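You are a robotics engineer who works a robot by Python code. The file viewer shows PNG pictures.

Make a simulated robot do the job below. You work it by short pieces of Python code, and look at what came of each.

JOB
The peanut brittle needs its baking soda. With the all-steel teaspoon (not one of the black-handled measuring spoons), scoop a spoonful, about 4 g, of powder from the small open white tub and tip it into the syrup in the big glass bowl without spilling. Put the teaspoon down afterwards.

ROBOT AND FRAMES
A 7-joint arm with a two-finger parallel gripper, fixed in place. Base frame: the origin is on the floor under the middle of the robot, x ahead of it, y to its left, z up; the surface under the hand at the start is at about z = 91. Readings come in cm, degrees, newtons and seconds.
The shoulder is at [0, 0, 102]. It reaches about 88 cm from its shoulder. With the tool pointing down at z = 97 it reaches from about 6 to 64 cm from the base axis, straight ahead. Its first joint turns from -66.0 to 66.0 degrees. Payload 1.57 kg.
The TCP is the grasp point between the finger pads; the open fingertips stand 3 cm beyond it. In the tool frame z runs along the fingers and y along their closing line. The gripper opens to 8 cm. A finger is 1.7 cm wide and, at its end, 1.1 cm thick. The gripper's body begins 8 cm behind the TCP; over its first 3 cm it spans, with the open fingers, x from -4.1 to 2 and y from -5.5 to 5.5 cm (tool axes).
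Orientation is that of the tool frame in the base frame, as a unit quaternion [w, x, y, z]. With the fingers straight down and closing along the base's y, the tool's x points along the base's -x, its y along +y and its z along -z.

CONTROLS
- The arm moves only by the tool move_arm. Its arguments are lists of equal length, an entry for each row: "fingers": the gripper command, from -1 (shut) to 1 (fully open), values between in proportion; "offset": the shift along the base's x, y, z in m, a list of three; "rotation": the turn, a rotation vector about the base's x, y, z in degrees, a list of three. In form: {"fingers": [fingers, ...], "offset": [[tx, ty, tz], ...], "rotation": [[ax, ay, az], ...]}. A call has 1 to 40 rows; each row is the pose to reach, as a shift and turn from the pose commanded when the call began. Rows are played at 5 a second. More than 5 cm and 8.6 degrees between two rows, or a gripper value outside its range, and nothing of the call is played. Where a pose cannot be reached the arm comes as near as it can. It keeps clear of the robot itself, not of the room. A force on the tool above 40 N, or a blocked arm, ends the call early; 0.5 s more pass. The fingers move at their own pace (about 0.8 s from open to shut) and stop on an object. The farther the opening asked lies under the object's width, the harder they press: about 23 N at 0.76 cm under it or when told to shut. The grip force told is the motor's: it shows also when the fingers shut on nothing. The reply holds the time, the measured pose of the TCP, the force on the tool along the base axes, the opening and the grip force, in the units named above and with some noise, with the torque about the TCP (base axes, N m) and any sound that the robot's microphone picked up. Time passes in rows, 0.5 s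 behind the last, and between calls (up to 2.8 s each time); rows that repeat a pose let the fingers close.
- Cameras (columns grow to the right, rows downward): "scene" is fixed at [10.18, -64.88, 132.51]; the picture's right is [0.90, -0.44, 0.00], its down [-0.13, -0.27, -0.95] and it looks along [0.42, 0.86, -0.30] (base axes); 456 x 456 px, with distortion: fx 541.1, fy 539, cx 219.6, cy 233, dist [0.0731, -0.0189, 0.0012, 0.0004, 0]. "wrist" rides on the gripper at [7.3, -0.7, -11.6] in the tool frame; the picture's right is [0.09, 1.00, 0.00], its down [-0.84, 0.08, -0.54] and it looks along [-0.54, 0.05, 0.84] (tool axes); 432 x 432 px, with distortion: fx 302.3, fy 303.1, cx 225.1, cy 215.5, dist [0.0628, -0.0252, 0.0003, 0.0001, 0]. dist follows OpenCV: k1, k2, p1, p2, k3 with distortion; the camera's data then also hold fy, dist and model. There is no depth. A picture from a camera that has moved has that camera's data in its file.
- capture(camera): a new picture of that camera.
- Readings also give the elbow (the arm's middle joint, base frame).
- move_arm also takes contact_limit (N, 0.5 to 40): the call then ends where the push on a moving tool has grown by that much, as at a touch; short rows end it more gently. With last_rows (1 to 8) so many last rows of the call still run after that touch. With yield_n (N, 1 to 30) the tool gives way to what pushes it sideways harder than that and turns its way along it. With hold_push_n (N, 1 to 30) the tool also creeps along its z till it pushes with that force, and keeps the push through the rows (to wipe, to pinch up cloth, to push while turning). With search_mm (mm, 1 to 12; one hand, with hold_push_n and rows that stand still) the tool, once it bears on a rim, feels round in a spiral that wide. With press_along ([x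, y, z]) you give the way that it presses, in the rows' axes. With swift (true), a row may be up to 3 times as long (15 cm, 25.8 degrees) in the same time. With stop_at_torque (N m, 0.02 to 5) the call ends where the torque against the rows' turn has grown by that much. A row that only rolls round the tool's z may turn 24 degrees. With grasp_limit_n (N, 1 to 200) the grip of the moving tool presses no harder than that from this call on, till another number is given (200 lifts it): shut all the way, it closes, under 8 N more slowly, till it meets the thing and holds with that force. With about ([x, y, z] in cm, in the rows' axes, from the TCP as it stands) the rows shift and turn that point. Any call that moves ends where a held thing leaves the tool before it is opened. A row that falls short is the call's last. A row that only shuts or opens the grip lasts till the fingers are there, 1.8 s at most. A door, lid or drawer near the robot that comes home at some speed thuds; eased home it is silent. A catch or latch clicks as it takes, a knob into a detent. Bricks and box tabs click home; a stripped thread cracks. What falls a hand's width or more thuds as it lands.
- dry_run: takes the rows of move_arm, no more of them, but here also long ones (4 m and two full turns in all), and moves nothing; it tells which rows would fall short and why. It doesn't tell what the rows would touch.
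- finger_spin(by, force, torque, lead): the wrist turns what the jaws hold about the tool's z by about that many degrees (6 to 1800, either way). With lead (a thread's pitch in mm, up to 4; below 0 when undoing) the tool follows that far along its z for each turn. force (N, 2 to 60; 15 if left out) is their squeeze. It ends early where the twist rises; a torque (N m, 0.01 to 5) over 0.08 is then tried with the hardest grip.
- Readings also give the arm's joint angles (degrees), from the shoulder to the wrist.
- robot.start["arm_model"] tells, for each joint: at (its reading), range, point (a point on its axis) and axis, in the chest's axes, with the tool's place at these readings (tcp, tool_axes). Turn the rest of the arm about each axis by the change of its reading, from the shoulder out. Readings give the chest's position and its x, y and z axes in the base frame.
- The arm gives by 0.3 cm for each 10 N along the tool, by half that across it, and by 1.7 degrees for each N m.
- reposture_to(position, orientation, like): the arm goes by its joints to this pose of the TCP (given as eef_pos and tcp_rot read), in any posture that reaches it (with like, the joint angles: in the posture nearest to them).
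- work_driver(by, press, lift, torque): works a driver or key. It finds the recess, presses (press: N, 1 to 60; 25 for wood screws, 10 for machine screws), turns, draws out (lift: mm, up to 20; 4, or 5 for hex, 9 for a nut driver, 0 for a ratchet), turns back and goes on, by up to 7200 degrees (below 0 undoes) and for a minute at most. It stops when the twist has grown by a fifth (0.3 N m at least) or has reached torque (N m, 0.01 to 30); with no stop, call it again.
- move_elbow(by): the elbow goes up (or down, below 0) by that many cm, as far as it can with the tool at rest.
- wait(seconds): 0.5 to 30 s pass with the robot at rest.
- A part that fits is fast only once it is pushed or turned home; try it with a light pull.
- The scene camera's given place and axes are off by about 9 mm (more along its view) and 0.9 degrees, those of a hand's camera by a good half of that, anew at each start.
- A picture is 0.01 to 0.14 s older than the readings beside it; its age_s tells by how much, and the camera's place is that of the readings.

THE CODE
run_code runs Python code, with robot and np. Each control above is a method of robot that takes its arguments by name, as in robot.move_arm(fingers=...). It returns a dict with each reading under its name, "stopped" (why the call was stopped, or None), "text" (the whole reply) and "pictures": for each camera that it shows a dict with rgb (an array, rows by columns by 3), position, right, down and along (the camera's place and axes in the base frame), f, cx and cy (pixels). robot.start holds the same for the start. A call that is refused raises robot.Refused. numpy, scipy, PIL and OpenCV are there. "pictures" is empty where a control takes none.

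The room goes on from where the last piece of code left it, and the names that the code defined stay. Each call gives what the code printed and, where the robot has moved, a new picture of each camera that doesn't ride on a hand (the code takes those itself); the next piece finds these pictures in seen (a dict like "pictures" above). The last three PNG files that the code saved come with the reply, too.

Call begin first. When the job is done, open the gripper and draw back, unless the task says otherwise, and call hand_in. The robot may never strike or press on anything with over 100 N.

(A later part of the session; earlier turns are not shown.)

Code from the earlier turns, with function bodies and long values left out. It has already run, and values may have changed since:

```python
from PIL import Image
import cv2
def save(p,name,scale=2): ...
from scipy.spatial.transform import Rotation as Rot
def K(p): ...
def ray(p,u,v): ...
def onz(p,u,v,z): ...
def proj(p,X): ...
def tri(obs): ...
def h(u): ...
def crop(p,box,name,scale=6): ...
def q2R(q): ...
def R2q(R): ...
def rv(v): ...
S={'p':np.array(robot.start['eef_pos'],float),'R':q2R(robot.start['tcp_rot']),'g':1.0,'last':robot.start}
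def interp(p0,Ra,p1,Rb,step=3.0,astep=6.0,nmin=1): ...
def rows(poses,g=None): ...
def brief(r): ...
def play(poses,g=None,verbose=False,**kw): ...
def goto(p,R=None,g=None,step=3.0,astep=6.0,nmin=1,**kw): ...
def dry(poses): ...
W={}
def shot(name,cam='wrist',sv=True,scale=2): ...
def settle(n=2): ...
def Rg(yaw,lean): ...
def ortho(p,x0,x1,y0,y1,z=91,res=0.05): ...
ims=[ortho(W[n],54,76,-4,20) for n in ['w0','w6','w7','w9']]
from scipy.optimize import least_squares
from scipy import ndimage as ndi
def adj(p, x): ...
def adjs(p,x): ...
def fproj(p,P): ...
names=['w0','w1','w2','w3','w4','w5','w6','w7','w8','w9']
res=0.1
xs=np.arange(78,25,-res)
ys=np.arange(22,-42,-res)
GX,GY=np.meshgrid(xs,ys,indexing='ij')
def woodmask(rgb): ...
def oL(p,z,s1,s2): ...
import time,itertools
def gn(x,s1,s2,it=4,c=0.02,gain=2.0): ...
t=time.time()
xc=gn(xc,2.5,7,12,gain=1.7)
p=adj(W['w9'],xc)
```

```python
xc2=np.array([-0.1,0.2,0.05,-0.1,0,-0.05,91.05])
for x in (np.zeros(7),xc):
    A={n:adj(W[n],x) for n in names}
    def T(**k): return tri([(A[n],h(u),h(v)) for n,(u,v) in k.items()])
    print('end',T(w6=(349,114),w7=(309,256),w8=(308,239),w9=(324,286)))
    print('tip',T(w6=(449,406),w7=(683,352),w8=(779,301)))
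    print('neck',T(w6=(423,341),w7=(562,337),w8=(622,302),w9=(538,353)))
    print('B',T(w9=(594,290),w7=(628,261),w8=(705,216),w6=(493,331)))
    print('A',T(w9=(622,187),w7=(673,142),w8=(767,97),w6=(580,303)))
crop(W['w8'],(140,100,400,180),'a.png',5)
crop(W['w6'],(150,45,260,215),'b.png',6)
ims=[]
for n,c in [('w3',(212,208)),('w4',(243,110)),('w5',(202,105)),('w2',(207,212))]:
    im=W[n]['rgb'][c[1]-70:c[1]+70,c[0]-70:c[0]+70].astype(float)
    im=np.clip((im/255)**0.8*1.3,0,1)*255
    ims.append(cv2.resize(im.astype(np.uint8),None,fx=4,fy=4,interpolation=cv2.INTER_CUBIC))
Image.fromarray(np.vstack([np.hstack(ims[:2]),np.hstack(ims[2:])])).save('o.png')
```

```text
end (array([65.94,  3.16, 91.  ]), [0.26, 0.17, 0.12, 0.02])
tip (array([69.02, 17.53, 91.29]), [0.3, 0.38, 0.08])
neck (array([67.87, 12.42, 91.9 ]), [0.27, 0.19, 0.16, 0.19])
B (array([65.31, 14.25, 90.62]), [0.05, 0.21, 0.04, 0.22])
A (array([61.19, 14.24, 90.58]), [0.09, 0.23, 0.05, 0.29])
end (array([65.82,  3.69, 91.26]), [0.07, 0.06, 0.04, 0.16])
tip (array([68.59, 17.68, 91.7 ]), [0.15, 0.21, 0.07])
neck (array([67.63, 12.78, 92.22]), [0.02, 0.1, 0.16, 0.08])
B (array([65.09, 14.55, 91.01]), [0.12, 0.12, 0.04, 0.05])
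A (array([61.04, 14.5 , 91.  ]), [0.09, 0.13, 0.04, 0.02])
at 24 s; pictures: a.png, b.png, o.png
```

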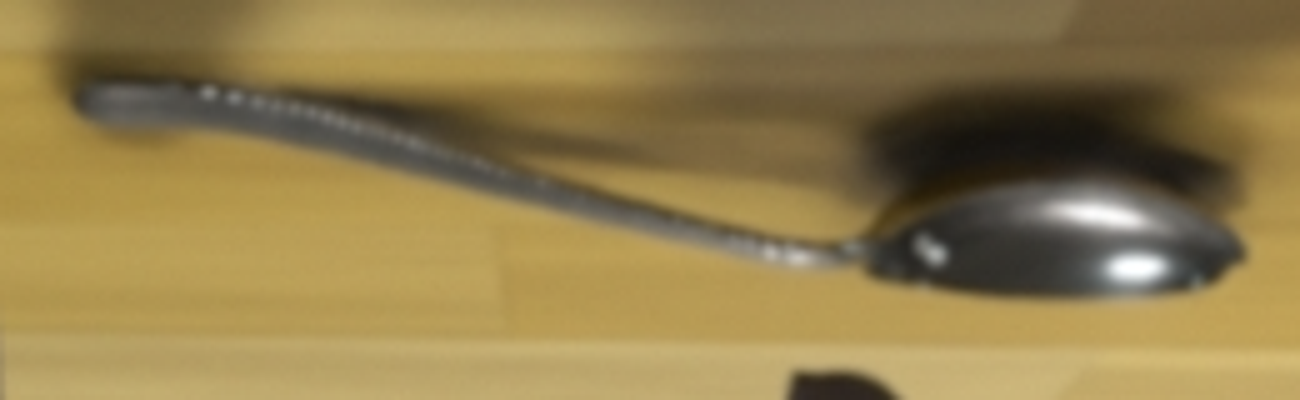

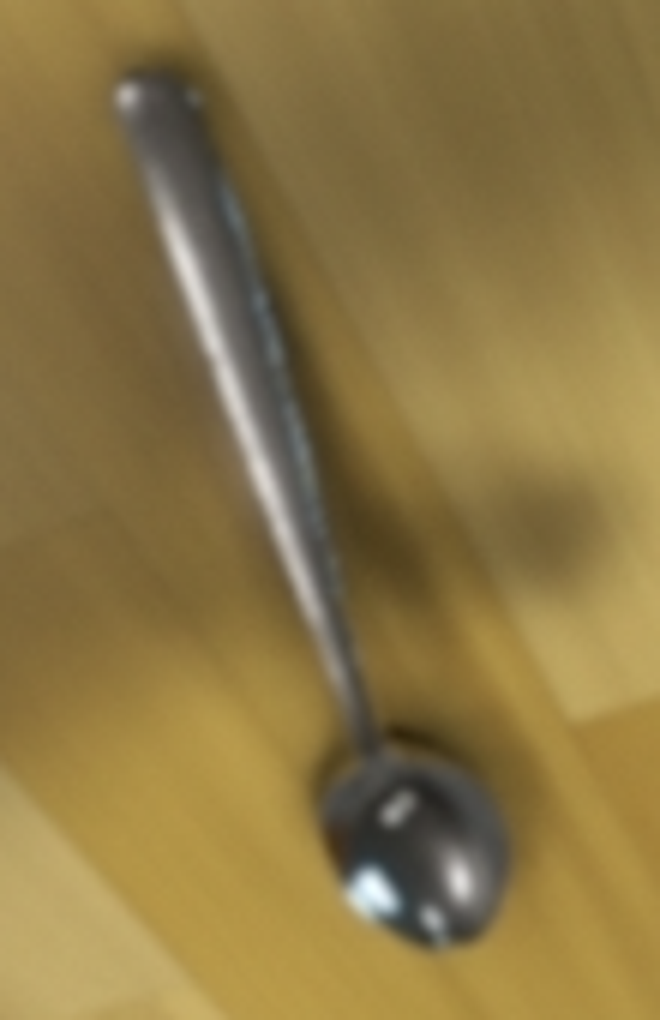

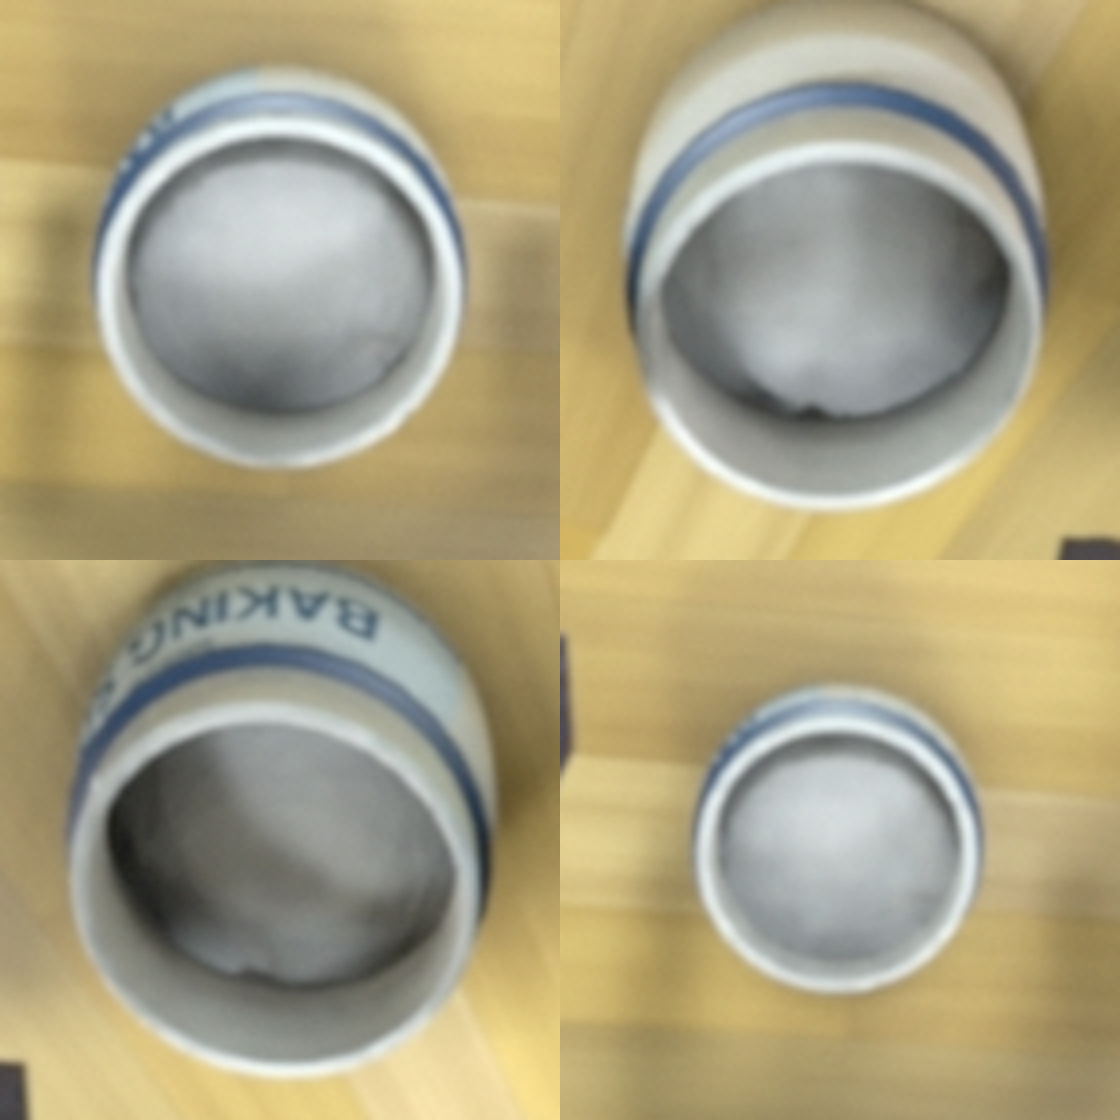

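```python
A={n:adj(W[n],xc) for n in names}
cen={'w3':(212,208),'w4':(243,110),'w5':(202,105),'w2':(207,212)}
off={'w3':(0,0),'w4':(560,0),'w5':(0,560),'w2':(560,560)}
def px(n,u,v): return ((u-off[n][0]+0.5)/4-0.5+cen[n][0]-70,(v-off[n][1]+0.5)/4-0.5+cen[n][1]-70)
rim={'w3':[(280,126),(106,290),(456,290),(280,460),(160,172),(402,172),(400,412),(157,410)],
'w4':[(845,151),(644,325),(1036,325),(840,502),(710,200),(975,197),(980,450),(700,450)],
'w5':[(265,712),(78,880),(474,900),(280,1070),(135,755),(410,772),(415,1022),(135,1012)],
'w2':[(838,723),(706,850),(970,855),(838,987)]}
neckb={'w3':[(280,414),(132,280),(430,280),(180,380),(385,375)],
'w4':[(845,422),(660,290),(1008,285),(720,385),(950,385)],
'w5':[(295,987),(108,830),(455,870),(165,940),(410,950)]}
def fitc(D,x0):
    def f(x):
        e=[]
        for n in D:
            for u,v in D[n]:
                P=onz(A[n],*px(n,u,v),x[2]); e.append(np.hypot(P[0]-x[0],P[1]-x[1])-x[3])
        return np.array(e)
    s=least_squares(f,x0); print(s.x,np.abs(s.fun).max()); return s.x
tubrim=fitc(rim,[48,-20,97,2.8]); tubneck=fitc(neckb,[48,-20,95,2.8])
# spoon outline in top projection
def spoonframe():
    e=np.array([65.82,3.69,91.05]);t=np.array([68.59,17.68,91.05]);a=(t-e)/np.linalg.norm(t-e)
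    return e,a,np.array([-a[1],a[0],0])
se,sa,sb=spoonframe(); print(np.degrees(np.arctan2(sa[1],sa[0])))
# handle centre line: intersect w8 rays with the spoon's vertical plane
for u,v in [(78,100),(130,101),(200,105),(300,125),(400,155),(500,183),(600,208),(700,235),(780,253),(830,254),(870,255),(1245,255)]:
    o,d=ray(A['w8'],140+(u+.5)/5-.5,100+(v+.5)/5-.5); P=o+d*((se-o)@sb)/(d@sb); print(round((P-se)@sa,2),round(P[2]-91.05,2))
def ortho2(p,z0,slope):
    s=np.arange(-1,15.5,0.015);t=np.arange(-2.5,2.5,0.015);Sg,Tg=np.meshgrid(s,t)
    zz=np.interp(Sg,[0,2,8.5,9.3,14.3],[0.25,0.2,1.2,1.15,0.7])
    P=se+Sg[...,None]*sa+Tg[...,None]*sb+zz[...,None]*np.array([0,0,1])
    uv=fproj(p,P.reshape(-1,3)).astype(np.float32)
    im=cv2.remap(p['rgb'],uv[:,0].reshape(Sg.shape),uv[:,1].reshape(Sg.shape),cv2.INTER_CUBIC)
    for k in range(0,15): cv2.line(im,(int((k+1)/0.015),0),(int((k+1)/0.015),20),(255,0,0),1)
    for k in range(-2,3): cv2.line(im,(0,int((k+2.5)/0.015)),(30,int((k+2.5)/0.015)),(255,0,0),1)
    return im
Image.fromarray(np.vstack([ortho2(A[n],0,0) for n in('w6','w7','w0')])).save('o.png')
```

```text
[ 49.65 -20.48  96.04   3.09] 0.17486519889444763
[ 49.68 -20.49  93.68   3.04] 0.17150429397646327
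78.80037279580593
0.05 0.19
0.65 0.13
1.46 0.09
2.65 0.21
3.86 0.46
5.08 0.69
6.3 0.89
7.52 1.11
8.5 1.25
9.12 1.2
9.61 1.17
14.25 0.74
at 24 s; pictures: o.png
```

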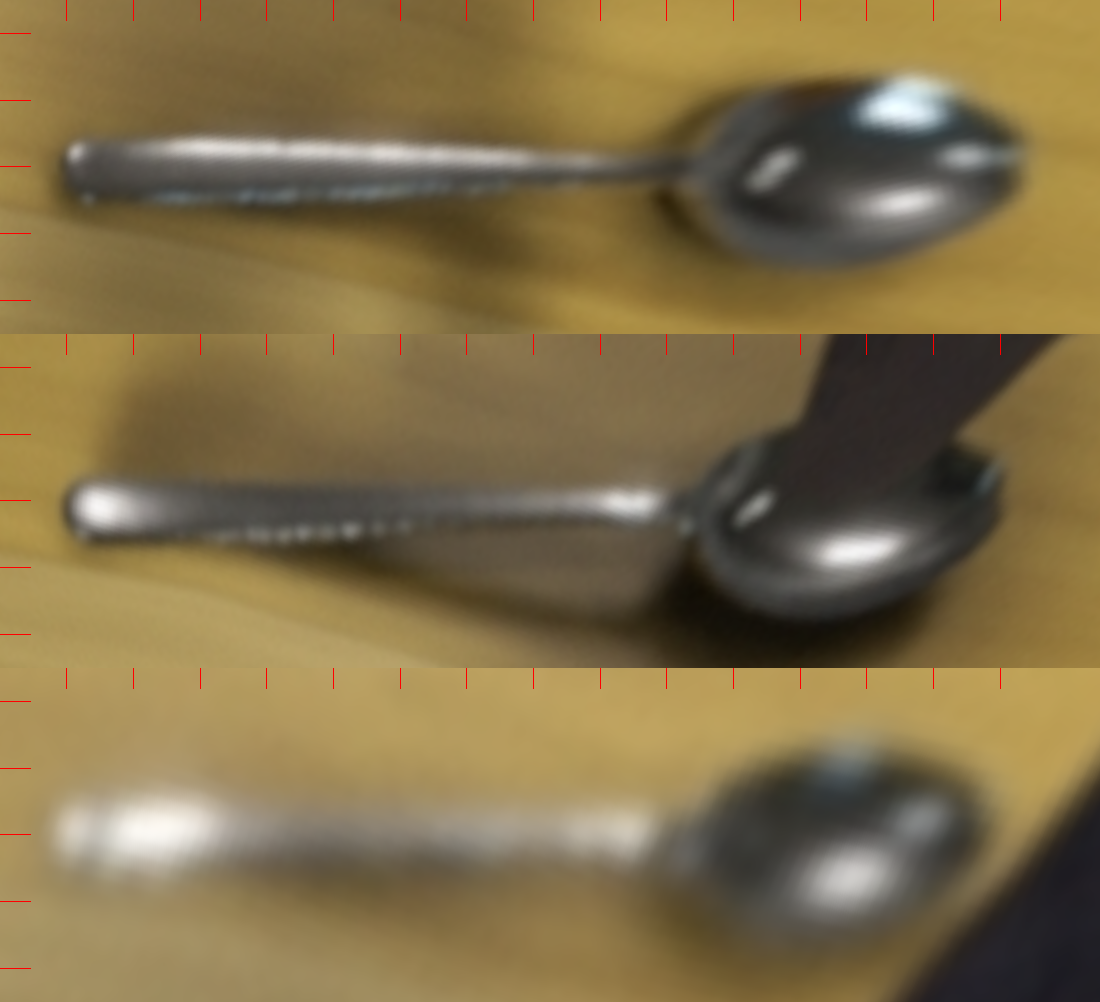

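```python
r=goto([50,8,122],Rg(0,10))
r=goto([42,32,124],Rg(40,5)); settle(); shot('b1')
r=goto([45,40,122],Rg(-20,10)); settle(); shot('b2')
```

```text
t 26.3 pos [50.01, 8.03, 122.16] err [0.01 0.03 0.16] [-0.22  0.13 -0.13] F [-0.7, -0.2, -0.5] T [0.03, 0.01, 0.0] w 8.0 gf 0.0 J [-9.9, 30.8, -7.2, 51.5, -1.8, 95.1, 9.6] stopped None
t 28.3 pos [43.21, 28.67, 123.81] err [ 1.21 -3.33 -0.19] [ 0.12 -0.6  -5.9 ] F [-0.4, 0.5, 0.0] T [-0.02, 0.01, -0.01] w 8.0 gf 0.0 J [-33.6, 46.7, -10.9, 22.4, -0.3, 116.3, -0.7] stopped None
t 28.8 pos [43.22, 28.63, 123.81] err [ 1.22 -3.37 -0.19] [ 0.27 -0.67 -5.9 ] F [0.5, 0.4, -0.4] T [0.0, -0.02, -0.02] w 8.0 gf 0.2 J [-33.5, 46.7, -10.9, 22.5, -0.2, 116.2, -0.6] stopped None
t 29.6 pos [43.55, 29.49, 123.23] err [ -1.45 -10.51   1.23] [-0.51  3.79 46.25] F [-0.4, 0.2, -0.1] T [0.01, -0.01, 0.04] w 8.0 gf 0.1 J [-34.7, 48.1, -10.6, 19.9, -1.4, 116.3, 7.8] stopped None
t 30.1 pos [43.56, 29.47, 123.23] err [ -1.44 -10.53   1.23] [-0.51  3.79 46.25] F [0.1, 0.1, 0.6] T [0.03, 0.0, -0.01] w 8.0 gf 0.1 J [-34.7, 48.1, -10.6, 20.0, -1.4, 116.3, 7.8] stopped None
at 30 s; pictures: scene, b1.png, b2.png
```

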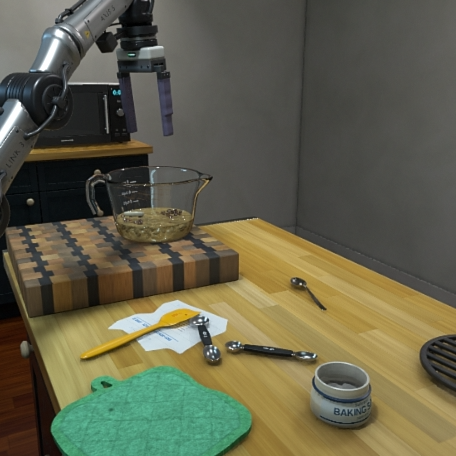

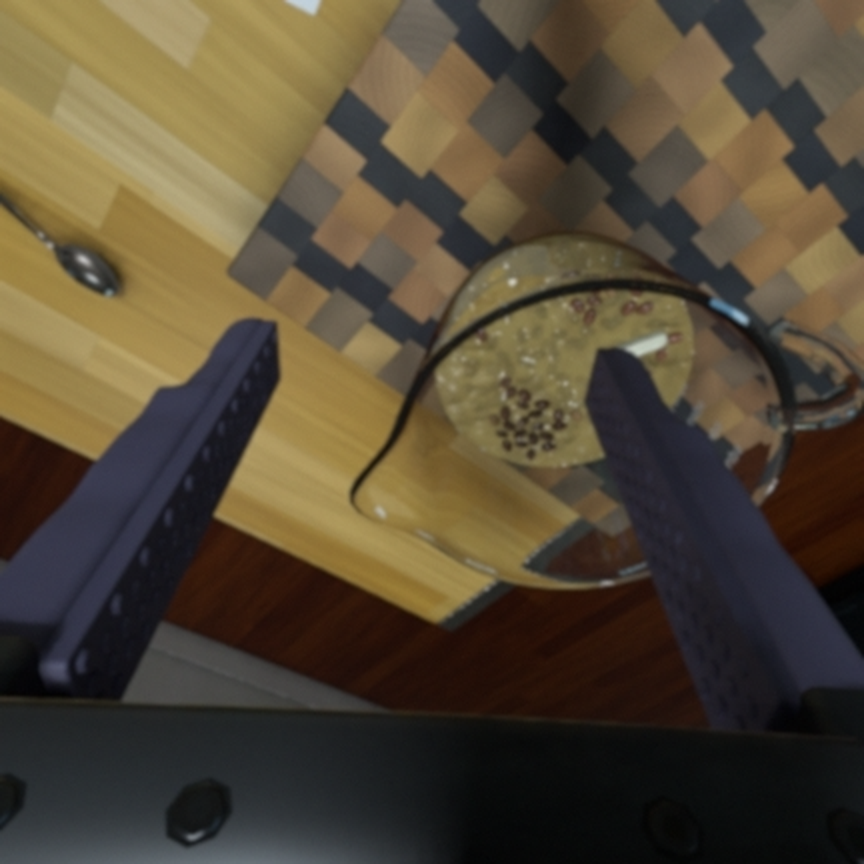

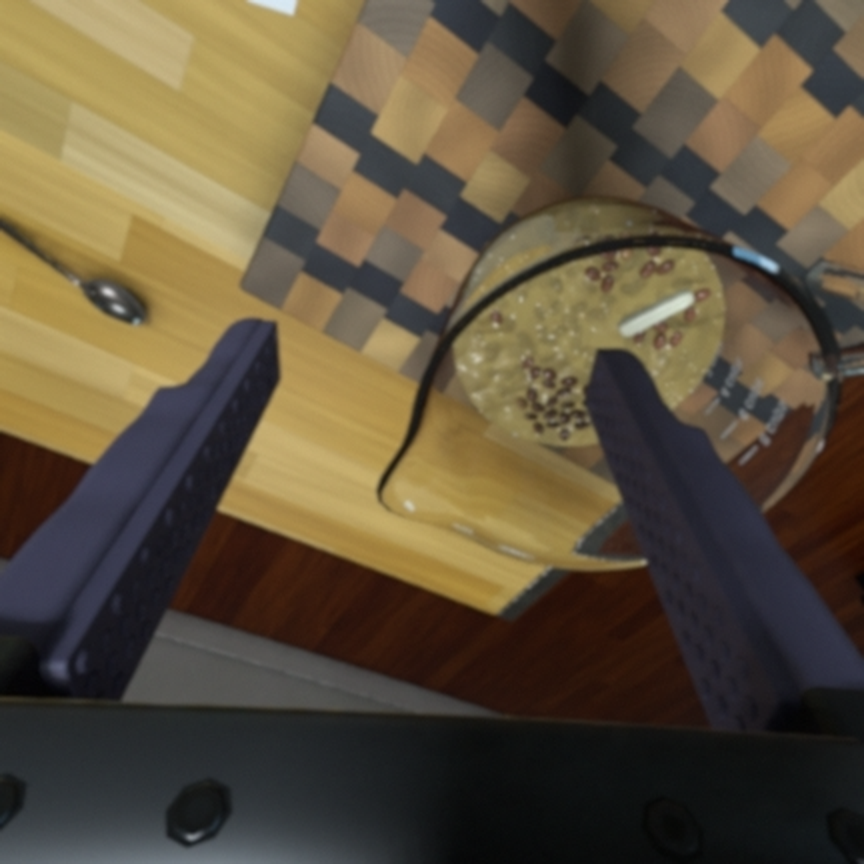

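```python
def sync():
    S['p']=np.array(S['last']['eef_pos'],float);S['R']=q2R(S['last']['tcp_rot'])
sync()
def play(poses,g=None,verbose=False,**kw):
    for i in range(0,len(poses),40):
        ch=poses[i:i+40]
        gg=g if (g is None or np.isscalar(g)) else g[i:i+40]
        r=robot.move_arm(**rows(ch,gg),**kw)
        S['last']=r
        if gg is not None: S['g']=gg if np.isscalar(gg) else gg[-1]
        pe=np.linalg.norm(np.array(r['eef_pos'])-ch[-1][0]); ae=np.degrees(Rot.from_matrix(q2R(r['tcp_rot'])@ch[-1][1].T).magnitude())
        if r['stopped'] or pe>0.8 or ae>2 or 'short' in r['text']:
            sync(); print('!!',pe,ae,r['text']); r['bad']=True; return r
        S['p']=np.array(ch[-1][0],float);S['R']=ch[-1][1]
    if verbose: print(r['text'])
    brief(r); r['bad']=False
    return r
def chk(p,R):
    r=robot.dry_run(**rows(interp(S['p'],S['R'],p,R,4.5,8))); 
    ok='every row is in reach' in r['text']
    if not ok: print(r['text'])
    return ok
def go(p,R=None,**kw):
    R=S['R'] if R is None else R
    if not chk(p,R): raise RuntimeError('unreachable')
    r=goto(p,R,**kw)
    if r['bad']: raise RuntimeError('move ended early')
    return r
r=go([43,34,119],Rg(60,20)); settle(); shot('b3')
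r=go([46,40,118],Rg(5,25)); settle(); shot('b4')
```

```text
t 32.1 pos [42.95, 34.02, 119.04] err [-0.05  0.02  0.04] [ 0.08 -0.31 -0.03] F [0.1, 0.0, 0.8] T [0.07, 0.04, 0.04] w 8.0 gf 0.0 J [-35.1, 28.1, -2.8, 58.6, 8.4, 77.8, -25.4] stopped None
t 32.5 pos [42.96, 34.01, 119.06] err [-0.04  0.01  0.06] [ 0.06 -0.04 -0.05] F [0.1, 0.2, -0.4] T [0.01, -0.03, 0.0] w 8.0 gf 0.1 J [-35.1, 28.2, -2.9, 58.5, 8.5, 77.8, -25.4] stopped None
t 35.1 pos [45.99, 40.18, 118.08] err [-0.01  0.18  0.08] [-0.14 -0.21 -0.1 ] F [-0.5, -0.4, 1.0] T [0.04, -0.01, -0.03] w 8.0 gf 0.0 J [-47.1, 43.2, -5.9, 39.1, -16.8, 84.6, 41.0] stopped None
t 35.6 pos [46.0, 40.2, 118.04] err [0.   0.2  0.04] [-0.14 -0.21 -0.1 ] F [-0.2, -0.3, 1.1] T [0.02, 0.01, 0.01] w 8.0 gf 0.0 J [-47.1, 43.2, -5.9, 39.1, -16.8, 84.6, 41.1] stopped None
at 36 s; pictures: scene, b3.png, b4.png
```

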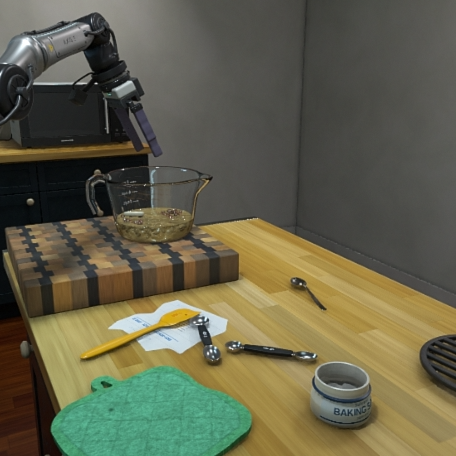

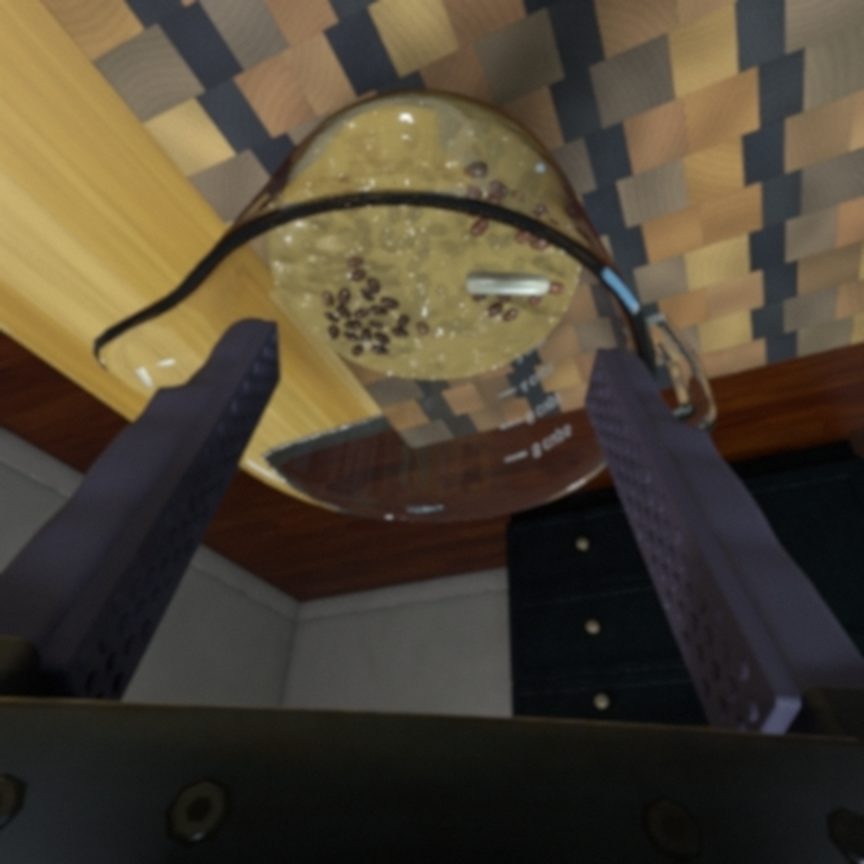

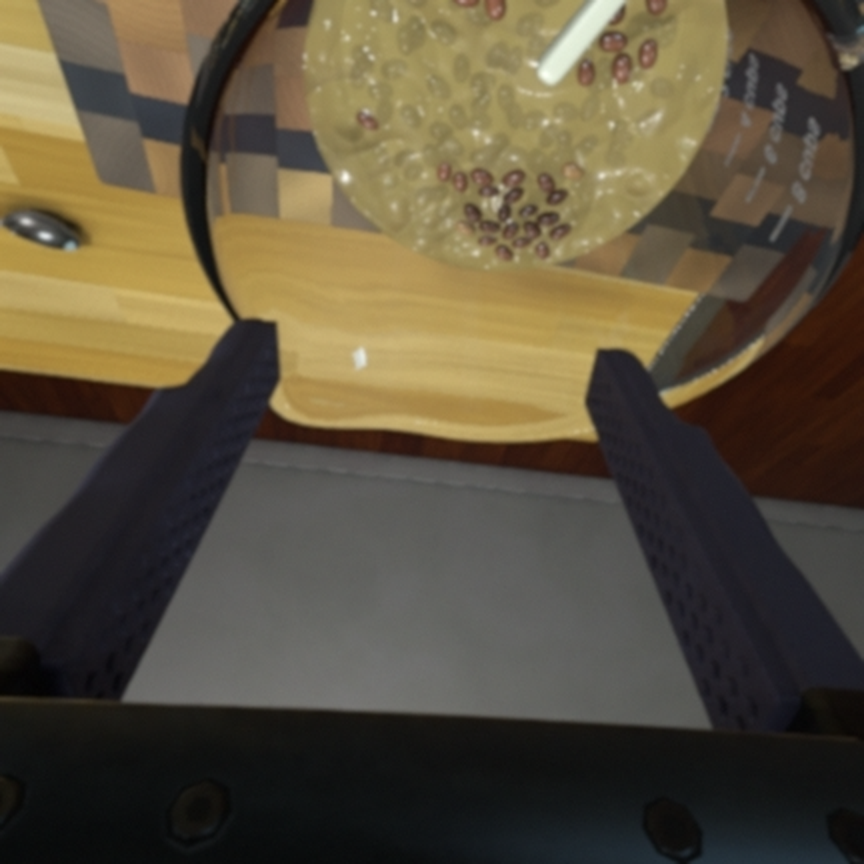

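```python
for n in('b1','b2','b3','b4'): A[n]=adj(W[n],xc)
def fitc2(D,x0):
    def f(x):
        e=[]
        for n in D:
            for u,v in D[n]:
                P=onz(A[n],h(u),h(v),x[2]); e.append(np.hypot(P[0]-x[0],P[1]-x[1])-x[3])
        return np.array(e)
    s=least_squares(f,x0); print(s.x,np.abs(s.fun).max()); return s.x
brim=fitc2({'b1':[(500,312),(620,284),(720,308),(787,380),(600,585),(520,580)],'b2':[(500,292),(640,241),(750,260),(835,370),(600,568)],'b3':[(290,211),(400,198),(520,219),(620,290),(430,520),(540,505)],'b4':[(192,150),(235,30),(840,260),(720,370),(560,438)]},[47,42,110,9])
syr=fitc2({'b1':[(436,375),(480,447),(560,467),(692,350)],'b2':[(455,350),(490,420),(560,446),(724,310)],'b3':[(272,265),(330,345),(440,379),(540,345),(579,280)],'b4':[(306,80),(350,190),(500,268),(650,210),(727,50)]},[47,42,100,7])
r=go([50,20,120],Rg(0,20))
r=go([56,4,110],rv([0,0,-60])@Rg(0,0))
```

```text
[ 48.55  42.53 110.54  10.02] 0.5963705968008544
[ 48.75  42.84 101.06   8.17] 0.2480851035531657
t 37.5 pos [49.91, 20.06, 119.75] err [-0.09  0.06 -0.25] [-0.19 -0.04 -0.27] F [0.0, -0.4, 0.8] T [0.03, -0.07, 0.0] w 8.0 gf 0.1 J [-25.5, 26.3, -1.7, 58.1, -8.9, 79.4, 26.0] stopped None
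t 40.1 pos [55.78, 4.15, 109.98] err [-0.22  0.15 -0.02] [-0.08  0.31 -0.41] F [-0.5, 0.3, 0.2] T [-0.04, 0.0, 0.01] w 8.0 gf 0.0 J [-4.4, 43.9, -1.9, 44.0, -0.2, 94.5, 64.8] stopped None
at 40 s; pictures: scene
```

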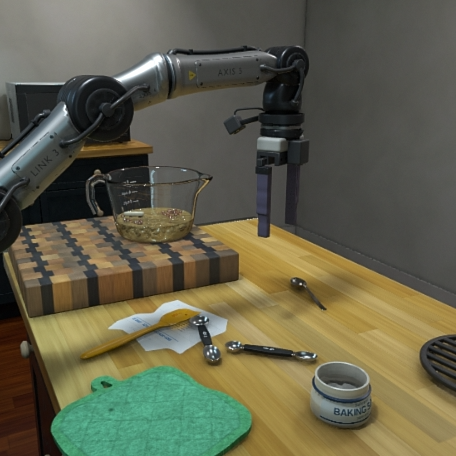

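```python
LEAN=34
Rgr=Rg(78.8-180,-LEAN)
def grasp_p(s,hgt,lat=0): return se+s*sa+lat*sb+np.array([0,0,hgt])-Rgr@np.array([-0.85,0,3])
print(Rgr,grasp_p(3.8,0.05))
r=go(grasp_p(3.8,8),Rgr,g=-0.3)
r=go(grasp_p(3.8,2.0),Rgr,step=1.5); settle(); p=shot('g1'); A['g1']=adj(p,xc)
def mark(p,pts,name,scale=2,box=None):
    im=cv2.resize(p['rgb'],None,fx=scale,fy=scale,interpolation=cv2.INTER_CUBIC)
    for u,v in fproj(p,np.array(pts)):
        cv2.circle(im,(int(round((u+.5)*scale-.5)),int(round((v+.5)*scale-.5))),1,(255,0,0),-1)
    if box: im=im[box[1]*scale:box[3]*scale,box[0]*scale:box[2]*scale]
    Image.fromarray(im).save(name)
prof=np.array([[0,.2],[1.5,.1],[2.65,.21],[3.86,.46],[5.08,.69],[6.3,.89],[7.5,1.11],[8.5,1.25],[9.4,1.17],[13.9,1.0]])
mark(A['g1'],[se+s*sa+[0,0,z] for s,z in prof],'g1.png')
```

```text
[[ 0.16  0.98  0.11]
 [ 0.81 -0.19  0.55]
 [ 0.56  0.   -0.83]] [66.37  6.46 94.06]
would fall short: row 6, 7 (row 6: the arm is stretched; short by 2.0 cm and 8.0 degrees; no clear posture reaches the last pose from here; it does with the tool turned by [-2.0, -12.0, -8.0] degrees about the base axes)
Traceback (most recent call last):
  File "code15", line 6, in <module>
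    r=go(grasp_p(3.8,8),Rgr,g=-0.3)
  File "code13", line 26, in go
    if not chk(p,R): raise RuntimeError('unreachable')
                     ^^^^^^^^^^^^^^^^^^^^^^^^^^^^^^^^^
RuntimeError: unreachable
at 40 s; pictures: scene
```

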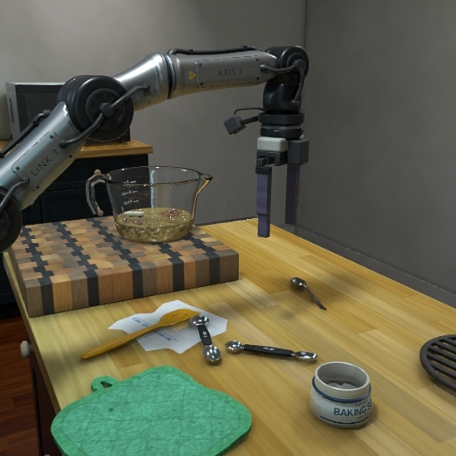

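```python
def mark(p,pts,name,scale=2,box=None):
    im=cv2.resize(p['rgb'],None,fx=scale,fy=scale,interpolation=cv2.INTER_CUBIC)
    for u,v in fproj(p,np.array(pts)):
        cv2.circle(im,(int(round((u+.5)*scale-.5)),int(round((v+.5)*scale-.5))),1,(255,0,0),-1)
    if box: im=im[box[1]*scale:box[3]*scale,box[0]*scale:box[2]*scale]
    Image.fromarray(im).save(name)
prof=np.array([[0,.2],[1.5,.1],[2.65,.21],[3.86,.46],[5.08,.69],[6.3,.89],[7.5,1.11],[8.5,1.25],[9.4,1.17],[13.9,1.0]])
r=go([61,6,101],Rgr,g=-0.3)
r=go(grasp_p(3.8,2.5),Rgr,step=1.5); settle(); p=shot('g1'); A['g1']=adj(p,xc)
mark(A['g1'],[se+s*sa+[0,0,z] for s,z in prof],'g1.png')
```

```text
t 42.3 pos [60.89, 6.02, 101.1] err [-0.11  0.02  0.1 ] [-0.18  0.17 -0.13] F [-0.5, 0.5, -0.1] T [0.02, -0.01, 0.03] w 2.79 gf 0.1 J [5.9, 47.1, 5.8, 50.8, 34.8, 75.8, 86.9] stopped None
t 43.7 pos [66.29, 6.58, 96.62] err [-0.08  0.12  0.11] [-0.45  0.23  0.06] F [0.3, -0.6, -0.4] T [0.0, 0.0, 0.05] w 2.79 gf 0.0 J [4.9, 66.5, -1.5, 30.0, 33.8, 82.4, 92.5] stopped None
t 44.2 pos [66.28, 6.55, 96.64] err [-0.09  0.09  0.13] [-0.2   0.15 -0.05] F [0.2, -0.5, 0.0] T [0.0, -0.01, 0.02] w 2.79 gf 0.0 J [4.9, 66.4, -1.4, 30.2, 33.8, 82.2, 92.4] stopped None
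at 44 s; pictures: scene, g1.png
```

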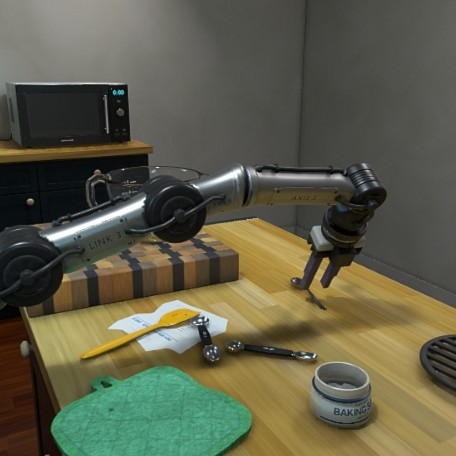

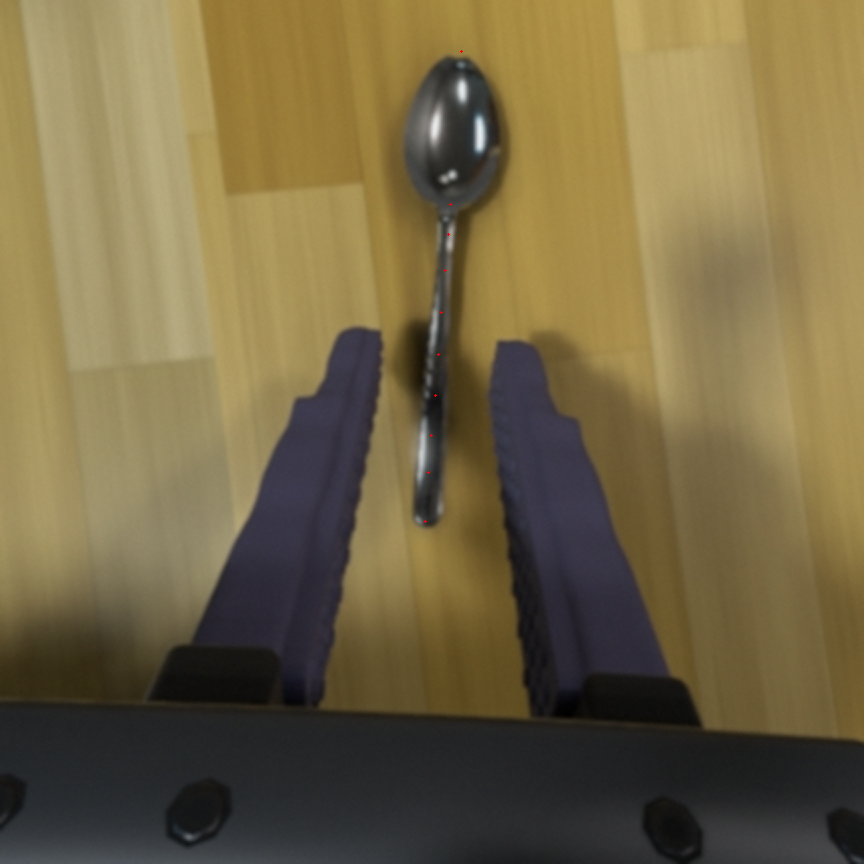

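```python
r=go(grasp_p(3.8,0.7),Rgr,step=0.6); settle(); p=shot('g2'); A['g2']=adj(p,xc)
r=goto(grasp_p(3.8,-0.4),Rgr,step=0.06,contact_limit=2.5)
print(r['text']); print(grasp_p(3.8,0))
p=shot('g3'); A['g3']=adj(p,xc)
```

```text
t 45.3 pos [66.18, 6.55, 94.7] err [-0.19  0.09 -0.01] [-0.29  0.08 -0.07] F [-0.5, 0.2, -0.6] T [0.01, 0.05, 0.02] w 2.79 gf 0.1 J [4.9, 65.8, 0.3, 32.1, 34.1, 79.7, 90.6] stopped None
t 45.7 pos [66.18, 6.55, 94.68] err [-0.19  0.09 -0.03] [-0.21  0.1   0.11] F [-1.6, 0.7, 0.0] T [-0.01, -0.04, 0.0] w 2.79 gf 0.1 J [4.9, 65.8, 0.3, 32.1, 34.1, 79.7, 90.7] stopped None
!! 0.3038457965856814 0.25756752175611386 time: 49.6
eef_pos: [66.31, 6.48, 93.91]
tcp_rot: [-0.185, 0.74, 0.607, 0.224]
ft_force: [-0.1, -0.5, 0.3]
ft_torque: [0.0, 0.0, -0.01]
grip_width: 2.78
grasp_force: 0.1
joint angles: [4.9, 66.1, 0.7, 32.3, 34.2, 79.0, 90.1]
elbow: [34.82, -2.9, 114.22]
joints allow a turn about the tool's z of: [80.0, -260.0]
chest position: [0.05, -0.09, 102.03]
chest axes: [[1.0, 0.0, 0.0], [0.0, 1.0, 0.0], [0.0, 0.0, 1.0]]
stopped in row 17: the force on the tool changed by as much as was asked; the commanded pose now lies on the row's line, as far along as the tool got
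time: 49.6
eef_pos: [66.31, 6.48, 93.91]
tcp_rot: [-0.185, 0.74, 0.607, 0.224]
ft_force: [-0.1, -0.5, 0.3]
ft_torque: [0.0, 0.0, -0.01]
grip_width: 2.78
grasp_force: 0.1
joint angles: [4.9, 66.1, 0.7, 32.3, 34.2, 79.0, 90.1]
elbow: [34.82, -2.9, 114.22]
joints allow a turn about the tool's z of: [80.0, -260.0]
chest position: [0.05, -0.09, 102.03]
chest axes: [[1.0, 0.0, 0.0], [0.0, 1.0, 0.0], [0.0, 0.0, 1.0]]
stopped in row 17: the force on the tool changed by as much as was asked; the commanded pose now lies on the row's line, as far along as the tool got
[66.37  6.46 94.01]
at 50 s; pictures: scene, g2.png, g3.png
```

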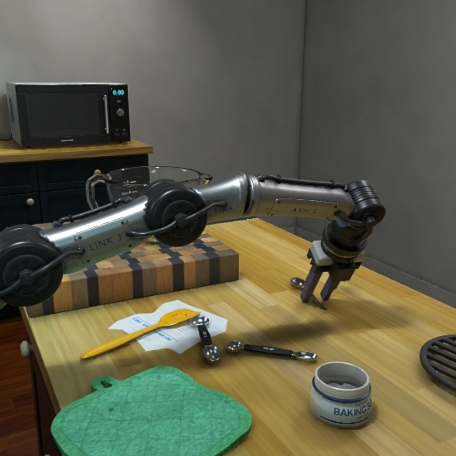

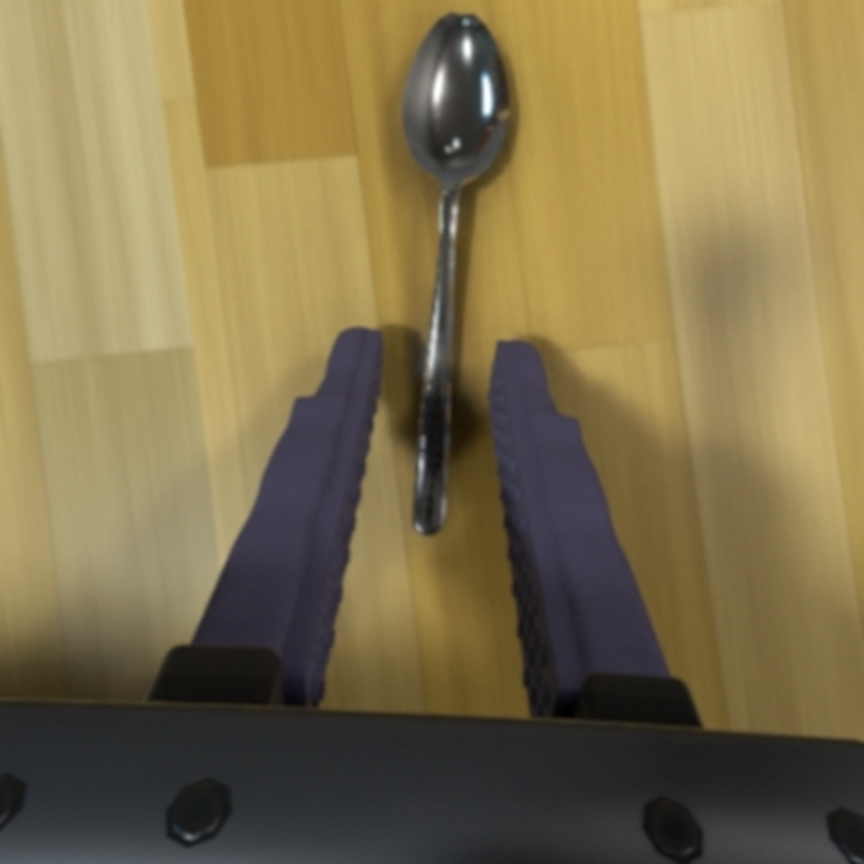

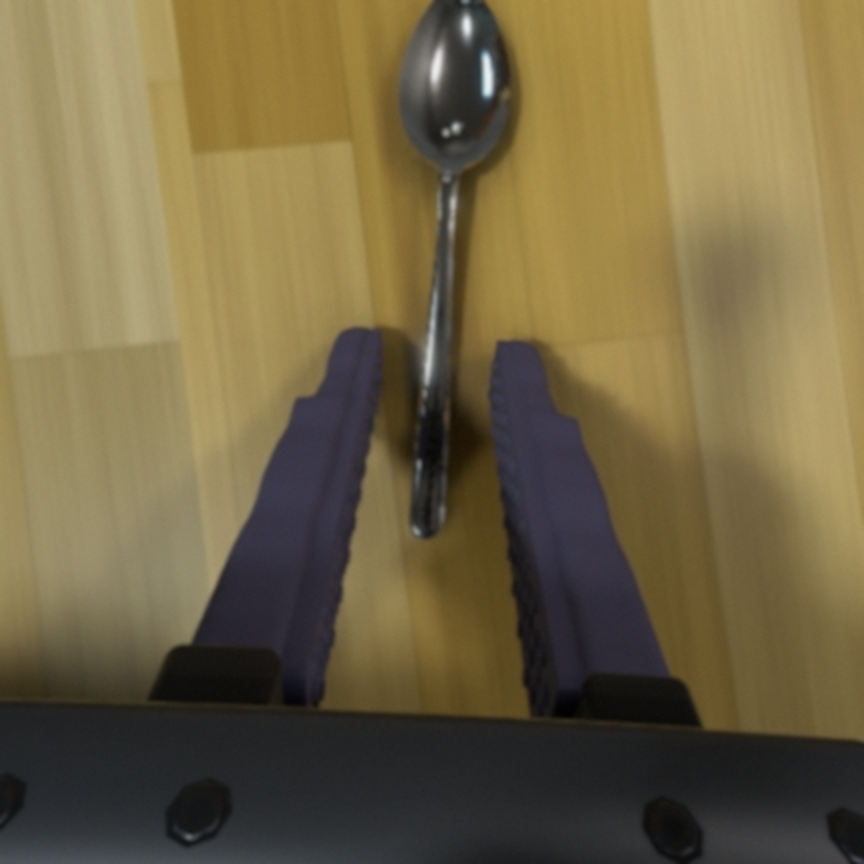

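```python
pg=S['p']+0.3*sa; pg[2]=93.93
play([(S['p']+[0,0,0.15],Rgr),(pg+[0,0,0.15],Rgr),(pg,Rgr),(pg,Rgr),(pg,Rgr)])
p=shot('g4',sv=False); A['g4']=adj(p,xc)
play([(pg,Rgr)]*8,g=[-0.45,-0.55,-0.62,-0.7,-0.78,-0.9,-1,-1])
settle(3)
p=shot('g5'); A['g5']=adj(p,xc)
```

```text
t 50.6 pos [66.25, 6.87, 93.97] err [-0.12  0.1   0.04] [ 0.14 -0.04 -0.1 ] F [-0.4, -0.2, -0.5] T [0.02, -0.01, 0.01] w 2.79 gf 0.0 J [4.8, 65.7, 1.0, 32.8, 34.7, 78.5, 89.9] stopped None
t 57.6 pos [66.25, 6.87, 93.97] err [-0.12  0.1   0.04] [ 0.04 -0.02  0.16] F [0.1, 1.1, -0.6] T [0.01, -0.01, 0.03] w 0.69 gf 7.9 J [4.8, 65.7, 1.0, 32.8, 34.7, 78.5, 89.9] stopped None
t 58.3 pos [66.25, 6.87, 93.97] err [-0.12  0.1   0.04] [ 0.04 -0.02  0.16] F [-0.1, 0.3, 0.5] T [-0.01, 0.03, 0.03] w 0.69 gf 7.0 J [4.8, 65.7, 1.0, 32.8, 34.7, 78.5, 89.9] stopped None
at 58 s; pictures: scene, g5.png
```

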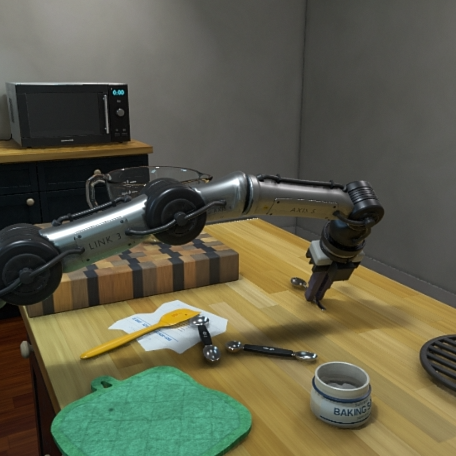

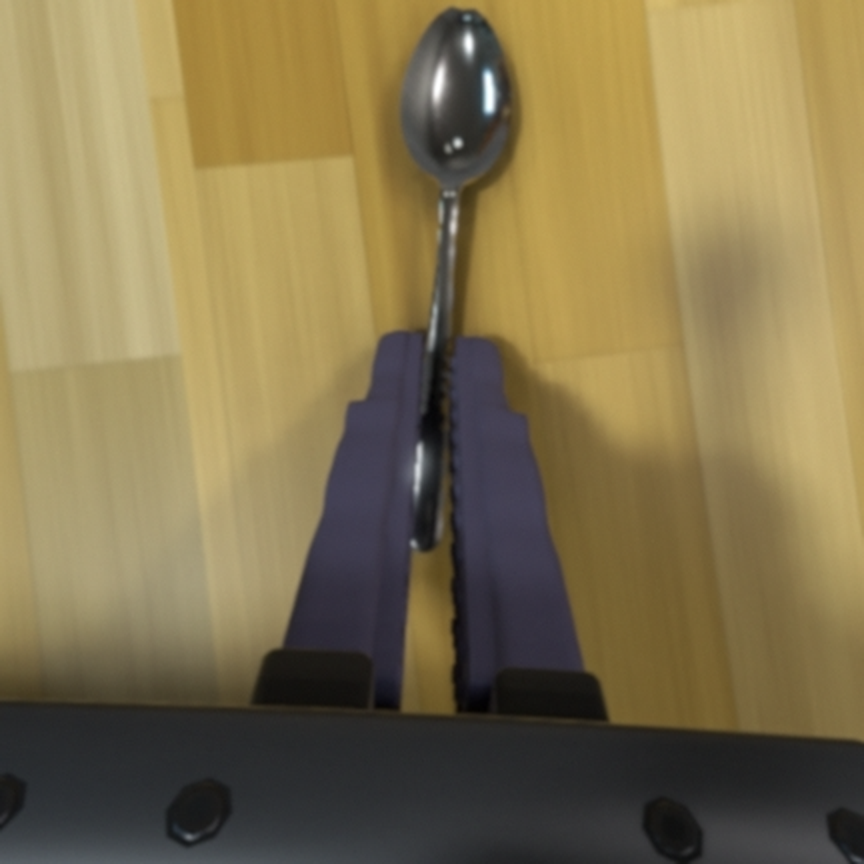

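```python
print(S['last']['text'])
r=robot.wait(seconds=2); print(r['text'])
r=play([(S['p'].copy(),S['R'])]*5,g=-1,grasp_limit_n=200,verbose=True)
```

```text
time: 58.3
eef_pos: [66.25, 6.87, 93.97]
tcp_rot: [-0.186, 0.738, 0.608, 0.226]
ft_force: [-0.1, 0.3, 0.5]
mean force: [0.11, 0.34, 0.24]
ft_torque: [-0.01, 0.03, 0.03]
grip_width: 0.69
grasp_force: 7.0
joint angles: [4.8, 65.7, 1.0, 32.8, 34.7, 78.5, 89.9]
elbow: [34.8, -3.11, 114.27]
joints allow a turn about the tool's z of: [80.0, -260.0]
chest position: [0.05, -0.09, 102.03]
chest axes: [[1.0, 0.0, 0.0], [0.0, 1.0, 0.0], [0.0, 0.0, 1.0]]
time: 60.3
eef_pos: [66.25, 6.87, 93.97]
tcp_rot: [-0.186, 0.738, 0.608, 0.226]
ft_force: [-0.8, -0.3, -0.5]
mean force: [-0.18, 0.03, 0.12]
ft_torque: [0.01, -0.02, 0.01]
grip_width: 0.69
grasp_force: 7.4
joint angles: [4.8, 65.7, 1.0, 32.8, 34.7, 78.5, 89.9]
elbow: [34.8, -3.11, 114.27]
chest position: [0.05, -0.09, 102.03]
chest axes: [[1.0, 0.0, 0.0], [0.0, 1.0, 0.0], [0.0, 0.0, 1.0]]
time: 61.4
eef_pos: [66.25, 6.87, 93.97]
tcp_rot: [-0.186, 0.738, 0.608, 0.226]
ft_force: [0.5, 0.4, 0.2]
mean force: [-0.22, -0.1, 0.24]
ft_torque: [0.03, -0.02, 0.01]
grip_width: 0.69
grasp_force: 6.8
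joint angles: [4.8, 65.7, 1.0, 32.8, 34.7, 78.5, 89.9]
elbow: [34.8, -3.11, 114.27]
joints allow a turn about the tool's z of: [80.0, -260.0]
chest position: [0.05, -0.09, 102.03]
chest axes: [[1.0, 0.0, 0.0], [0.0, 1.0, 0.0], [0.0, 0.0, 1.0]]
t 61.4 pos [66.25, 6.87, 93.97] err [-0.12  0.1   0.04] [ 0.04 -0.02  0.16] F [0.5, 0.4, 0.2] T [0.03, -0.02, 0.01] w 0.69 gf 6.8 J [4.8, 65.7, 1.0, 32.8, 34.7, 78.5, 89.9] stopped None
at 61 s; pictures: scene
```

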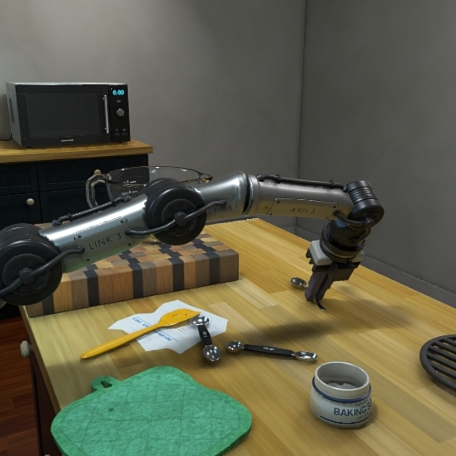

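```python
r=play([(S['p'].copy(),S['R'])]*3,g=-0.55)
r=play([(S['p'].copy(),S['R'])]*6,g=-1,verbose=True)
p=shot('g6'); A['g6']=adj(p,xc)
```

```text
t 62.4 pos [66.25, 6.87, 93.97] err [-0.12  0.1   0.04] [ 0.04 -0.02  0.16] F [0.2, -0.6, 1.3] T [0.01, 0.02, 0.03] w 1.79 gf 0.2 J [4.8, 65.7, 1.0, 32.8, 34.7, 78.5, 89.9] stopped None
time: 64.0
eef_pos: [66.25, 6.87, 93.97]
tcp_rot: [-0.186, 0.738, 0.608, 0.226]
ft_force: [-0.1, 0.5, 0.2]
mean force: [0.06, 0.14, 0.14]
ft_torque: [0.03, 0.01, 0.01]
grip_width: 0.67
grasp_force: 23.0
joint angles: [4.8, 65.7, 1.0, 32.8, 34.7, 78.5, 89.9]
elbow: [34.8, -3.11, 114.27]
joints allow a turn about the tool's z of: [80.0, -260.0]
chest position: [0.05, -0.09, 102.03]
chest axes: [[1.0, 0.0, 0.0], [0.0, 1.0, 0.0], [0.0, 0.0, 1.0]]
t 64.0 pos [66.25, 6.87, 93.97] err [-0.12  0.1   0.04] [ 0.04 -0.02  0.16] F [-0.1, 0.5, 0.2] T [0.03, 0.01, 0.01] w 0.67 gf 23.0 J [4.8, 65.7, 1.0, 32.8, 34.7, 78.5, 89.9] stopped None
at 64 s; pictures: scene, g6.png
```

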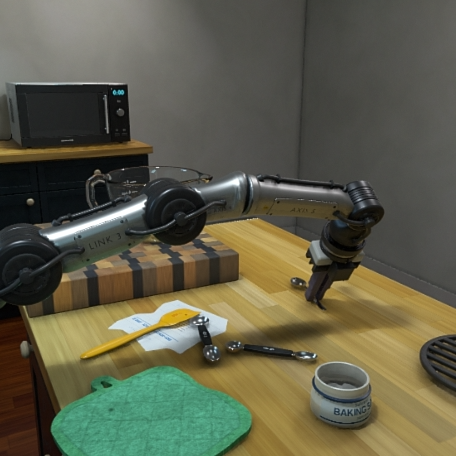

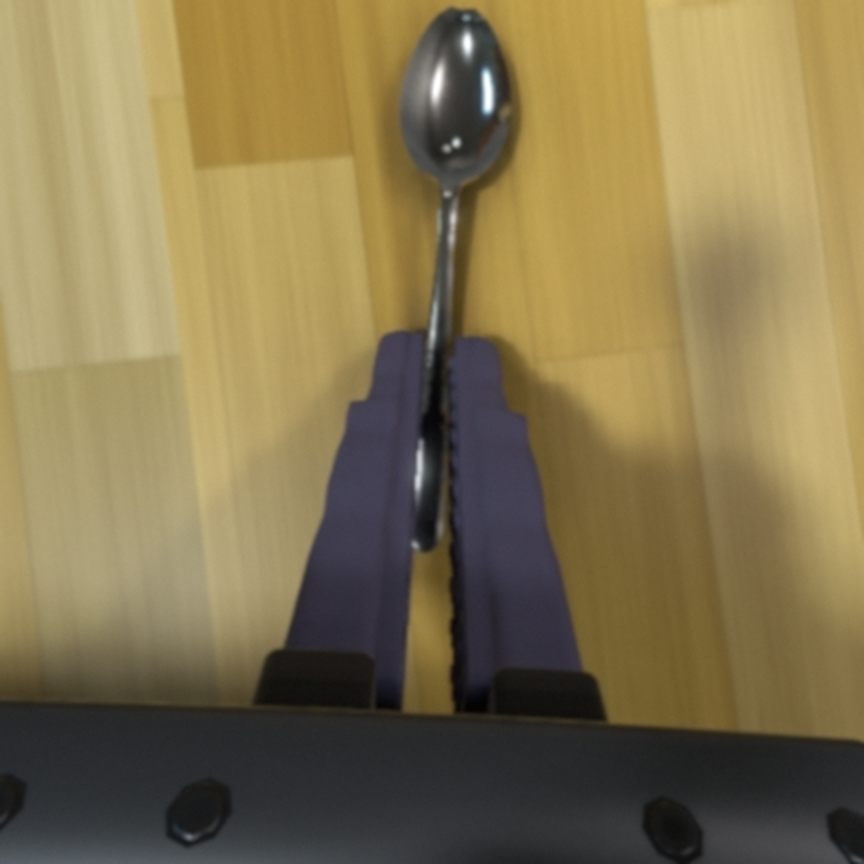

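```python
PG=np.array(S['last']['eef_pos']); RG=q2R(S['last']['tcp_rot']); PGc=S['p'].copy()
r=go(S['p']+[-0.2,0,2],step=0.4); settle()
p=shot('g7',sv=False); A['g7']=adj(p,xc)
r=go([58,0,103],Rgr,step=2); settle()
p=shot('g8',sv=False); A['g8']=adj(p,xc)
def strip(ns,box,scale,name):
    Image.fromarray(np.hstack([cv2.resize(W[n]['rgb'][box[1]:box[3],box[0]:box[2]],None,fx=scale,fy=scale,interpolation=cv2.INTER_CUBIC) for n in ns])).save(name)
strip(['g6','g7','g8'],(175,0,280,290),3.5,'o.png')
```

```text
t 65.7 pos [66.12, 6.83, 95.99] err [-0.05  0.06  0.06] [ 0.03 -0.13 -0.04] F [0.2, -0.8, -0.1] T [-0.03, 0.0, 0.0] w 0.73 gf 0.0 J [4.9, 65.3, -0.3, 31.8, 34.4, 80.7, 91.3] stopped None
t 66.1 pos [66.12, 6.86, 95.97] err [-0.05  0.09  0.04] [ 0.2  -0.17  0.03] F [0.2, -0.3, -0.3] T [0.02, 0.01, -0.02] w 0.0 gf 17.5 J [4.8, 65.3, -0.3, 31.8, 34.4, 80.7, 91.4] stopped None
!! 11.225702650613902 0.26617027316944974 time: 67.0
eef_pos: [65.2, 6.08, 96.9]
tcp_rot: [-0.186, 0.738, 0.607, 0.228]
ft_force: [-0.3, -0.3, -0.1]
ft_torque: [-0.02, -0.01, -0.02]
grip_width: 0.0
grasp_force: 18.5
joint angles: [5.6, 61.3, 1.4, 36.0, 34.6, 79.6, 89.7]
elbow: [33.74, -3.33, 116.77]
joints allow a turn about the tool's z of: [80.0, -260.0]
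chest position: [0.05, -0.09, 102.03]
chest axes: [[1.0, 0.0, 0.0], [0.0, 1.0, 0.0], [0.0, 0.0, 1.0]]
stopped in row 3: the held thing left the tool; the commanded pose is now the measured one
Traceback (most recent call last):
  File "code21", line 5, in <module>
    r=go([58,0,103],Rgr,step=2); settle()
  File "code13", line 28, in go
    if r['bad']: raise RuntimeError('move ended early')
                 ^^^^^^^^^^^^^^^^^^^^^^^^^^^^^^^^^^^^^^
RuntimeError: move ended early
at 67 s; pictures: scene
```

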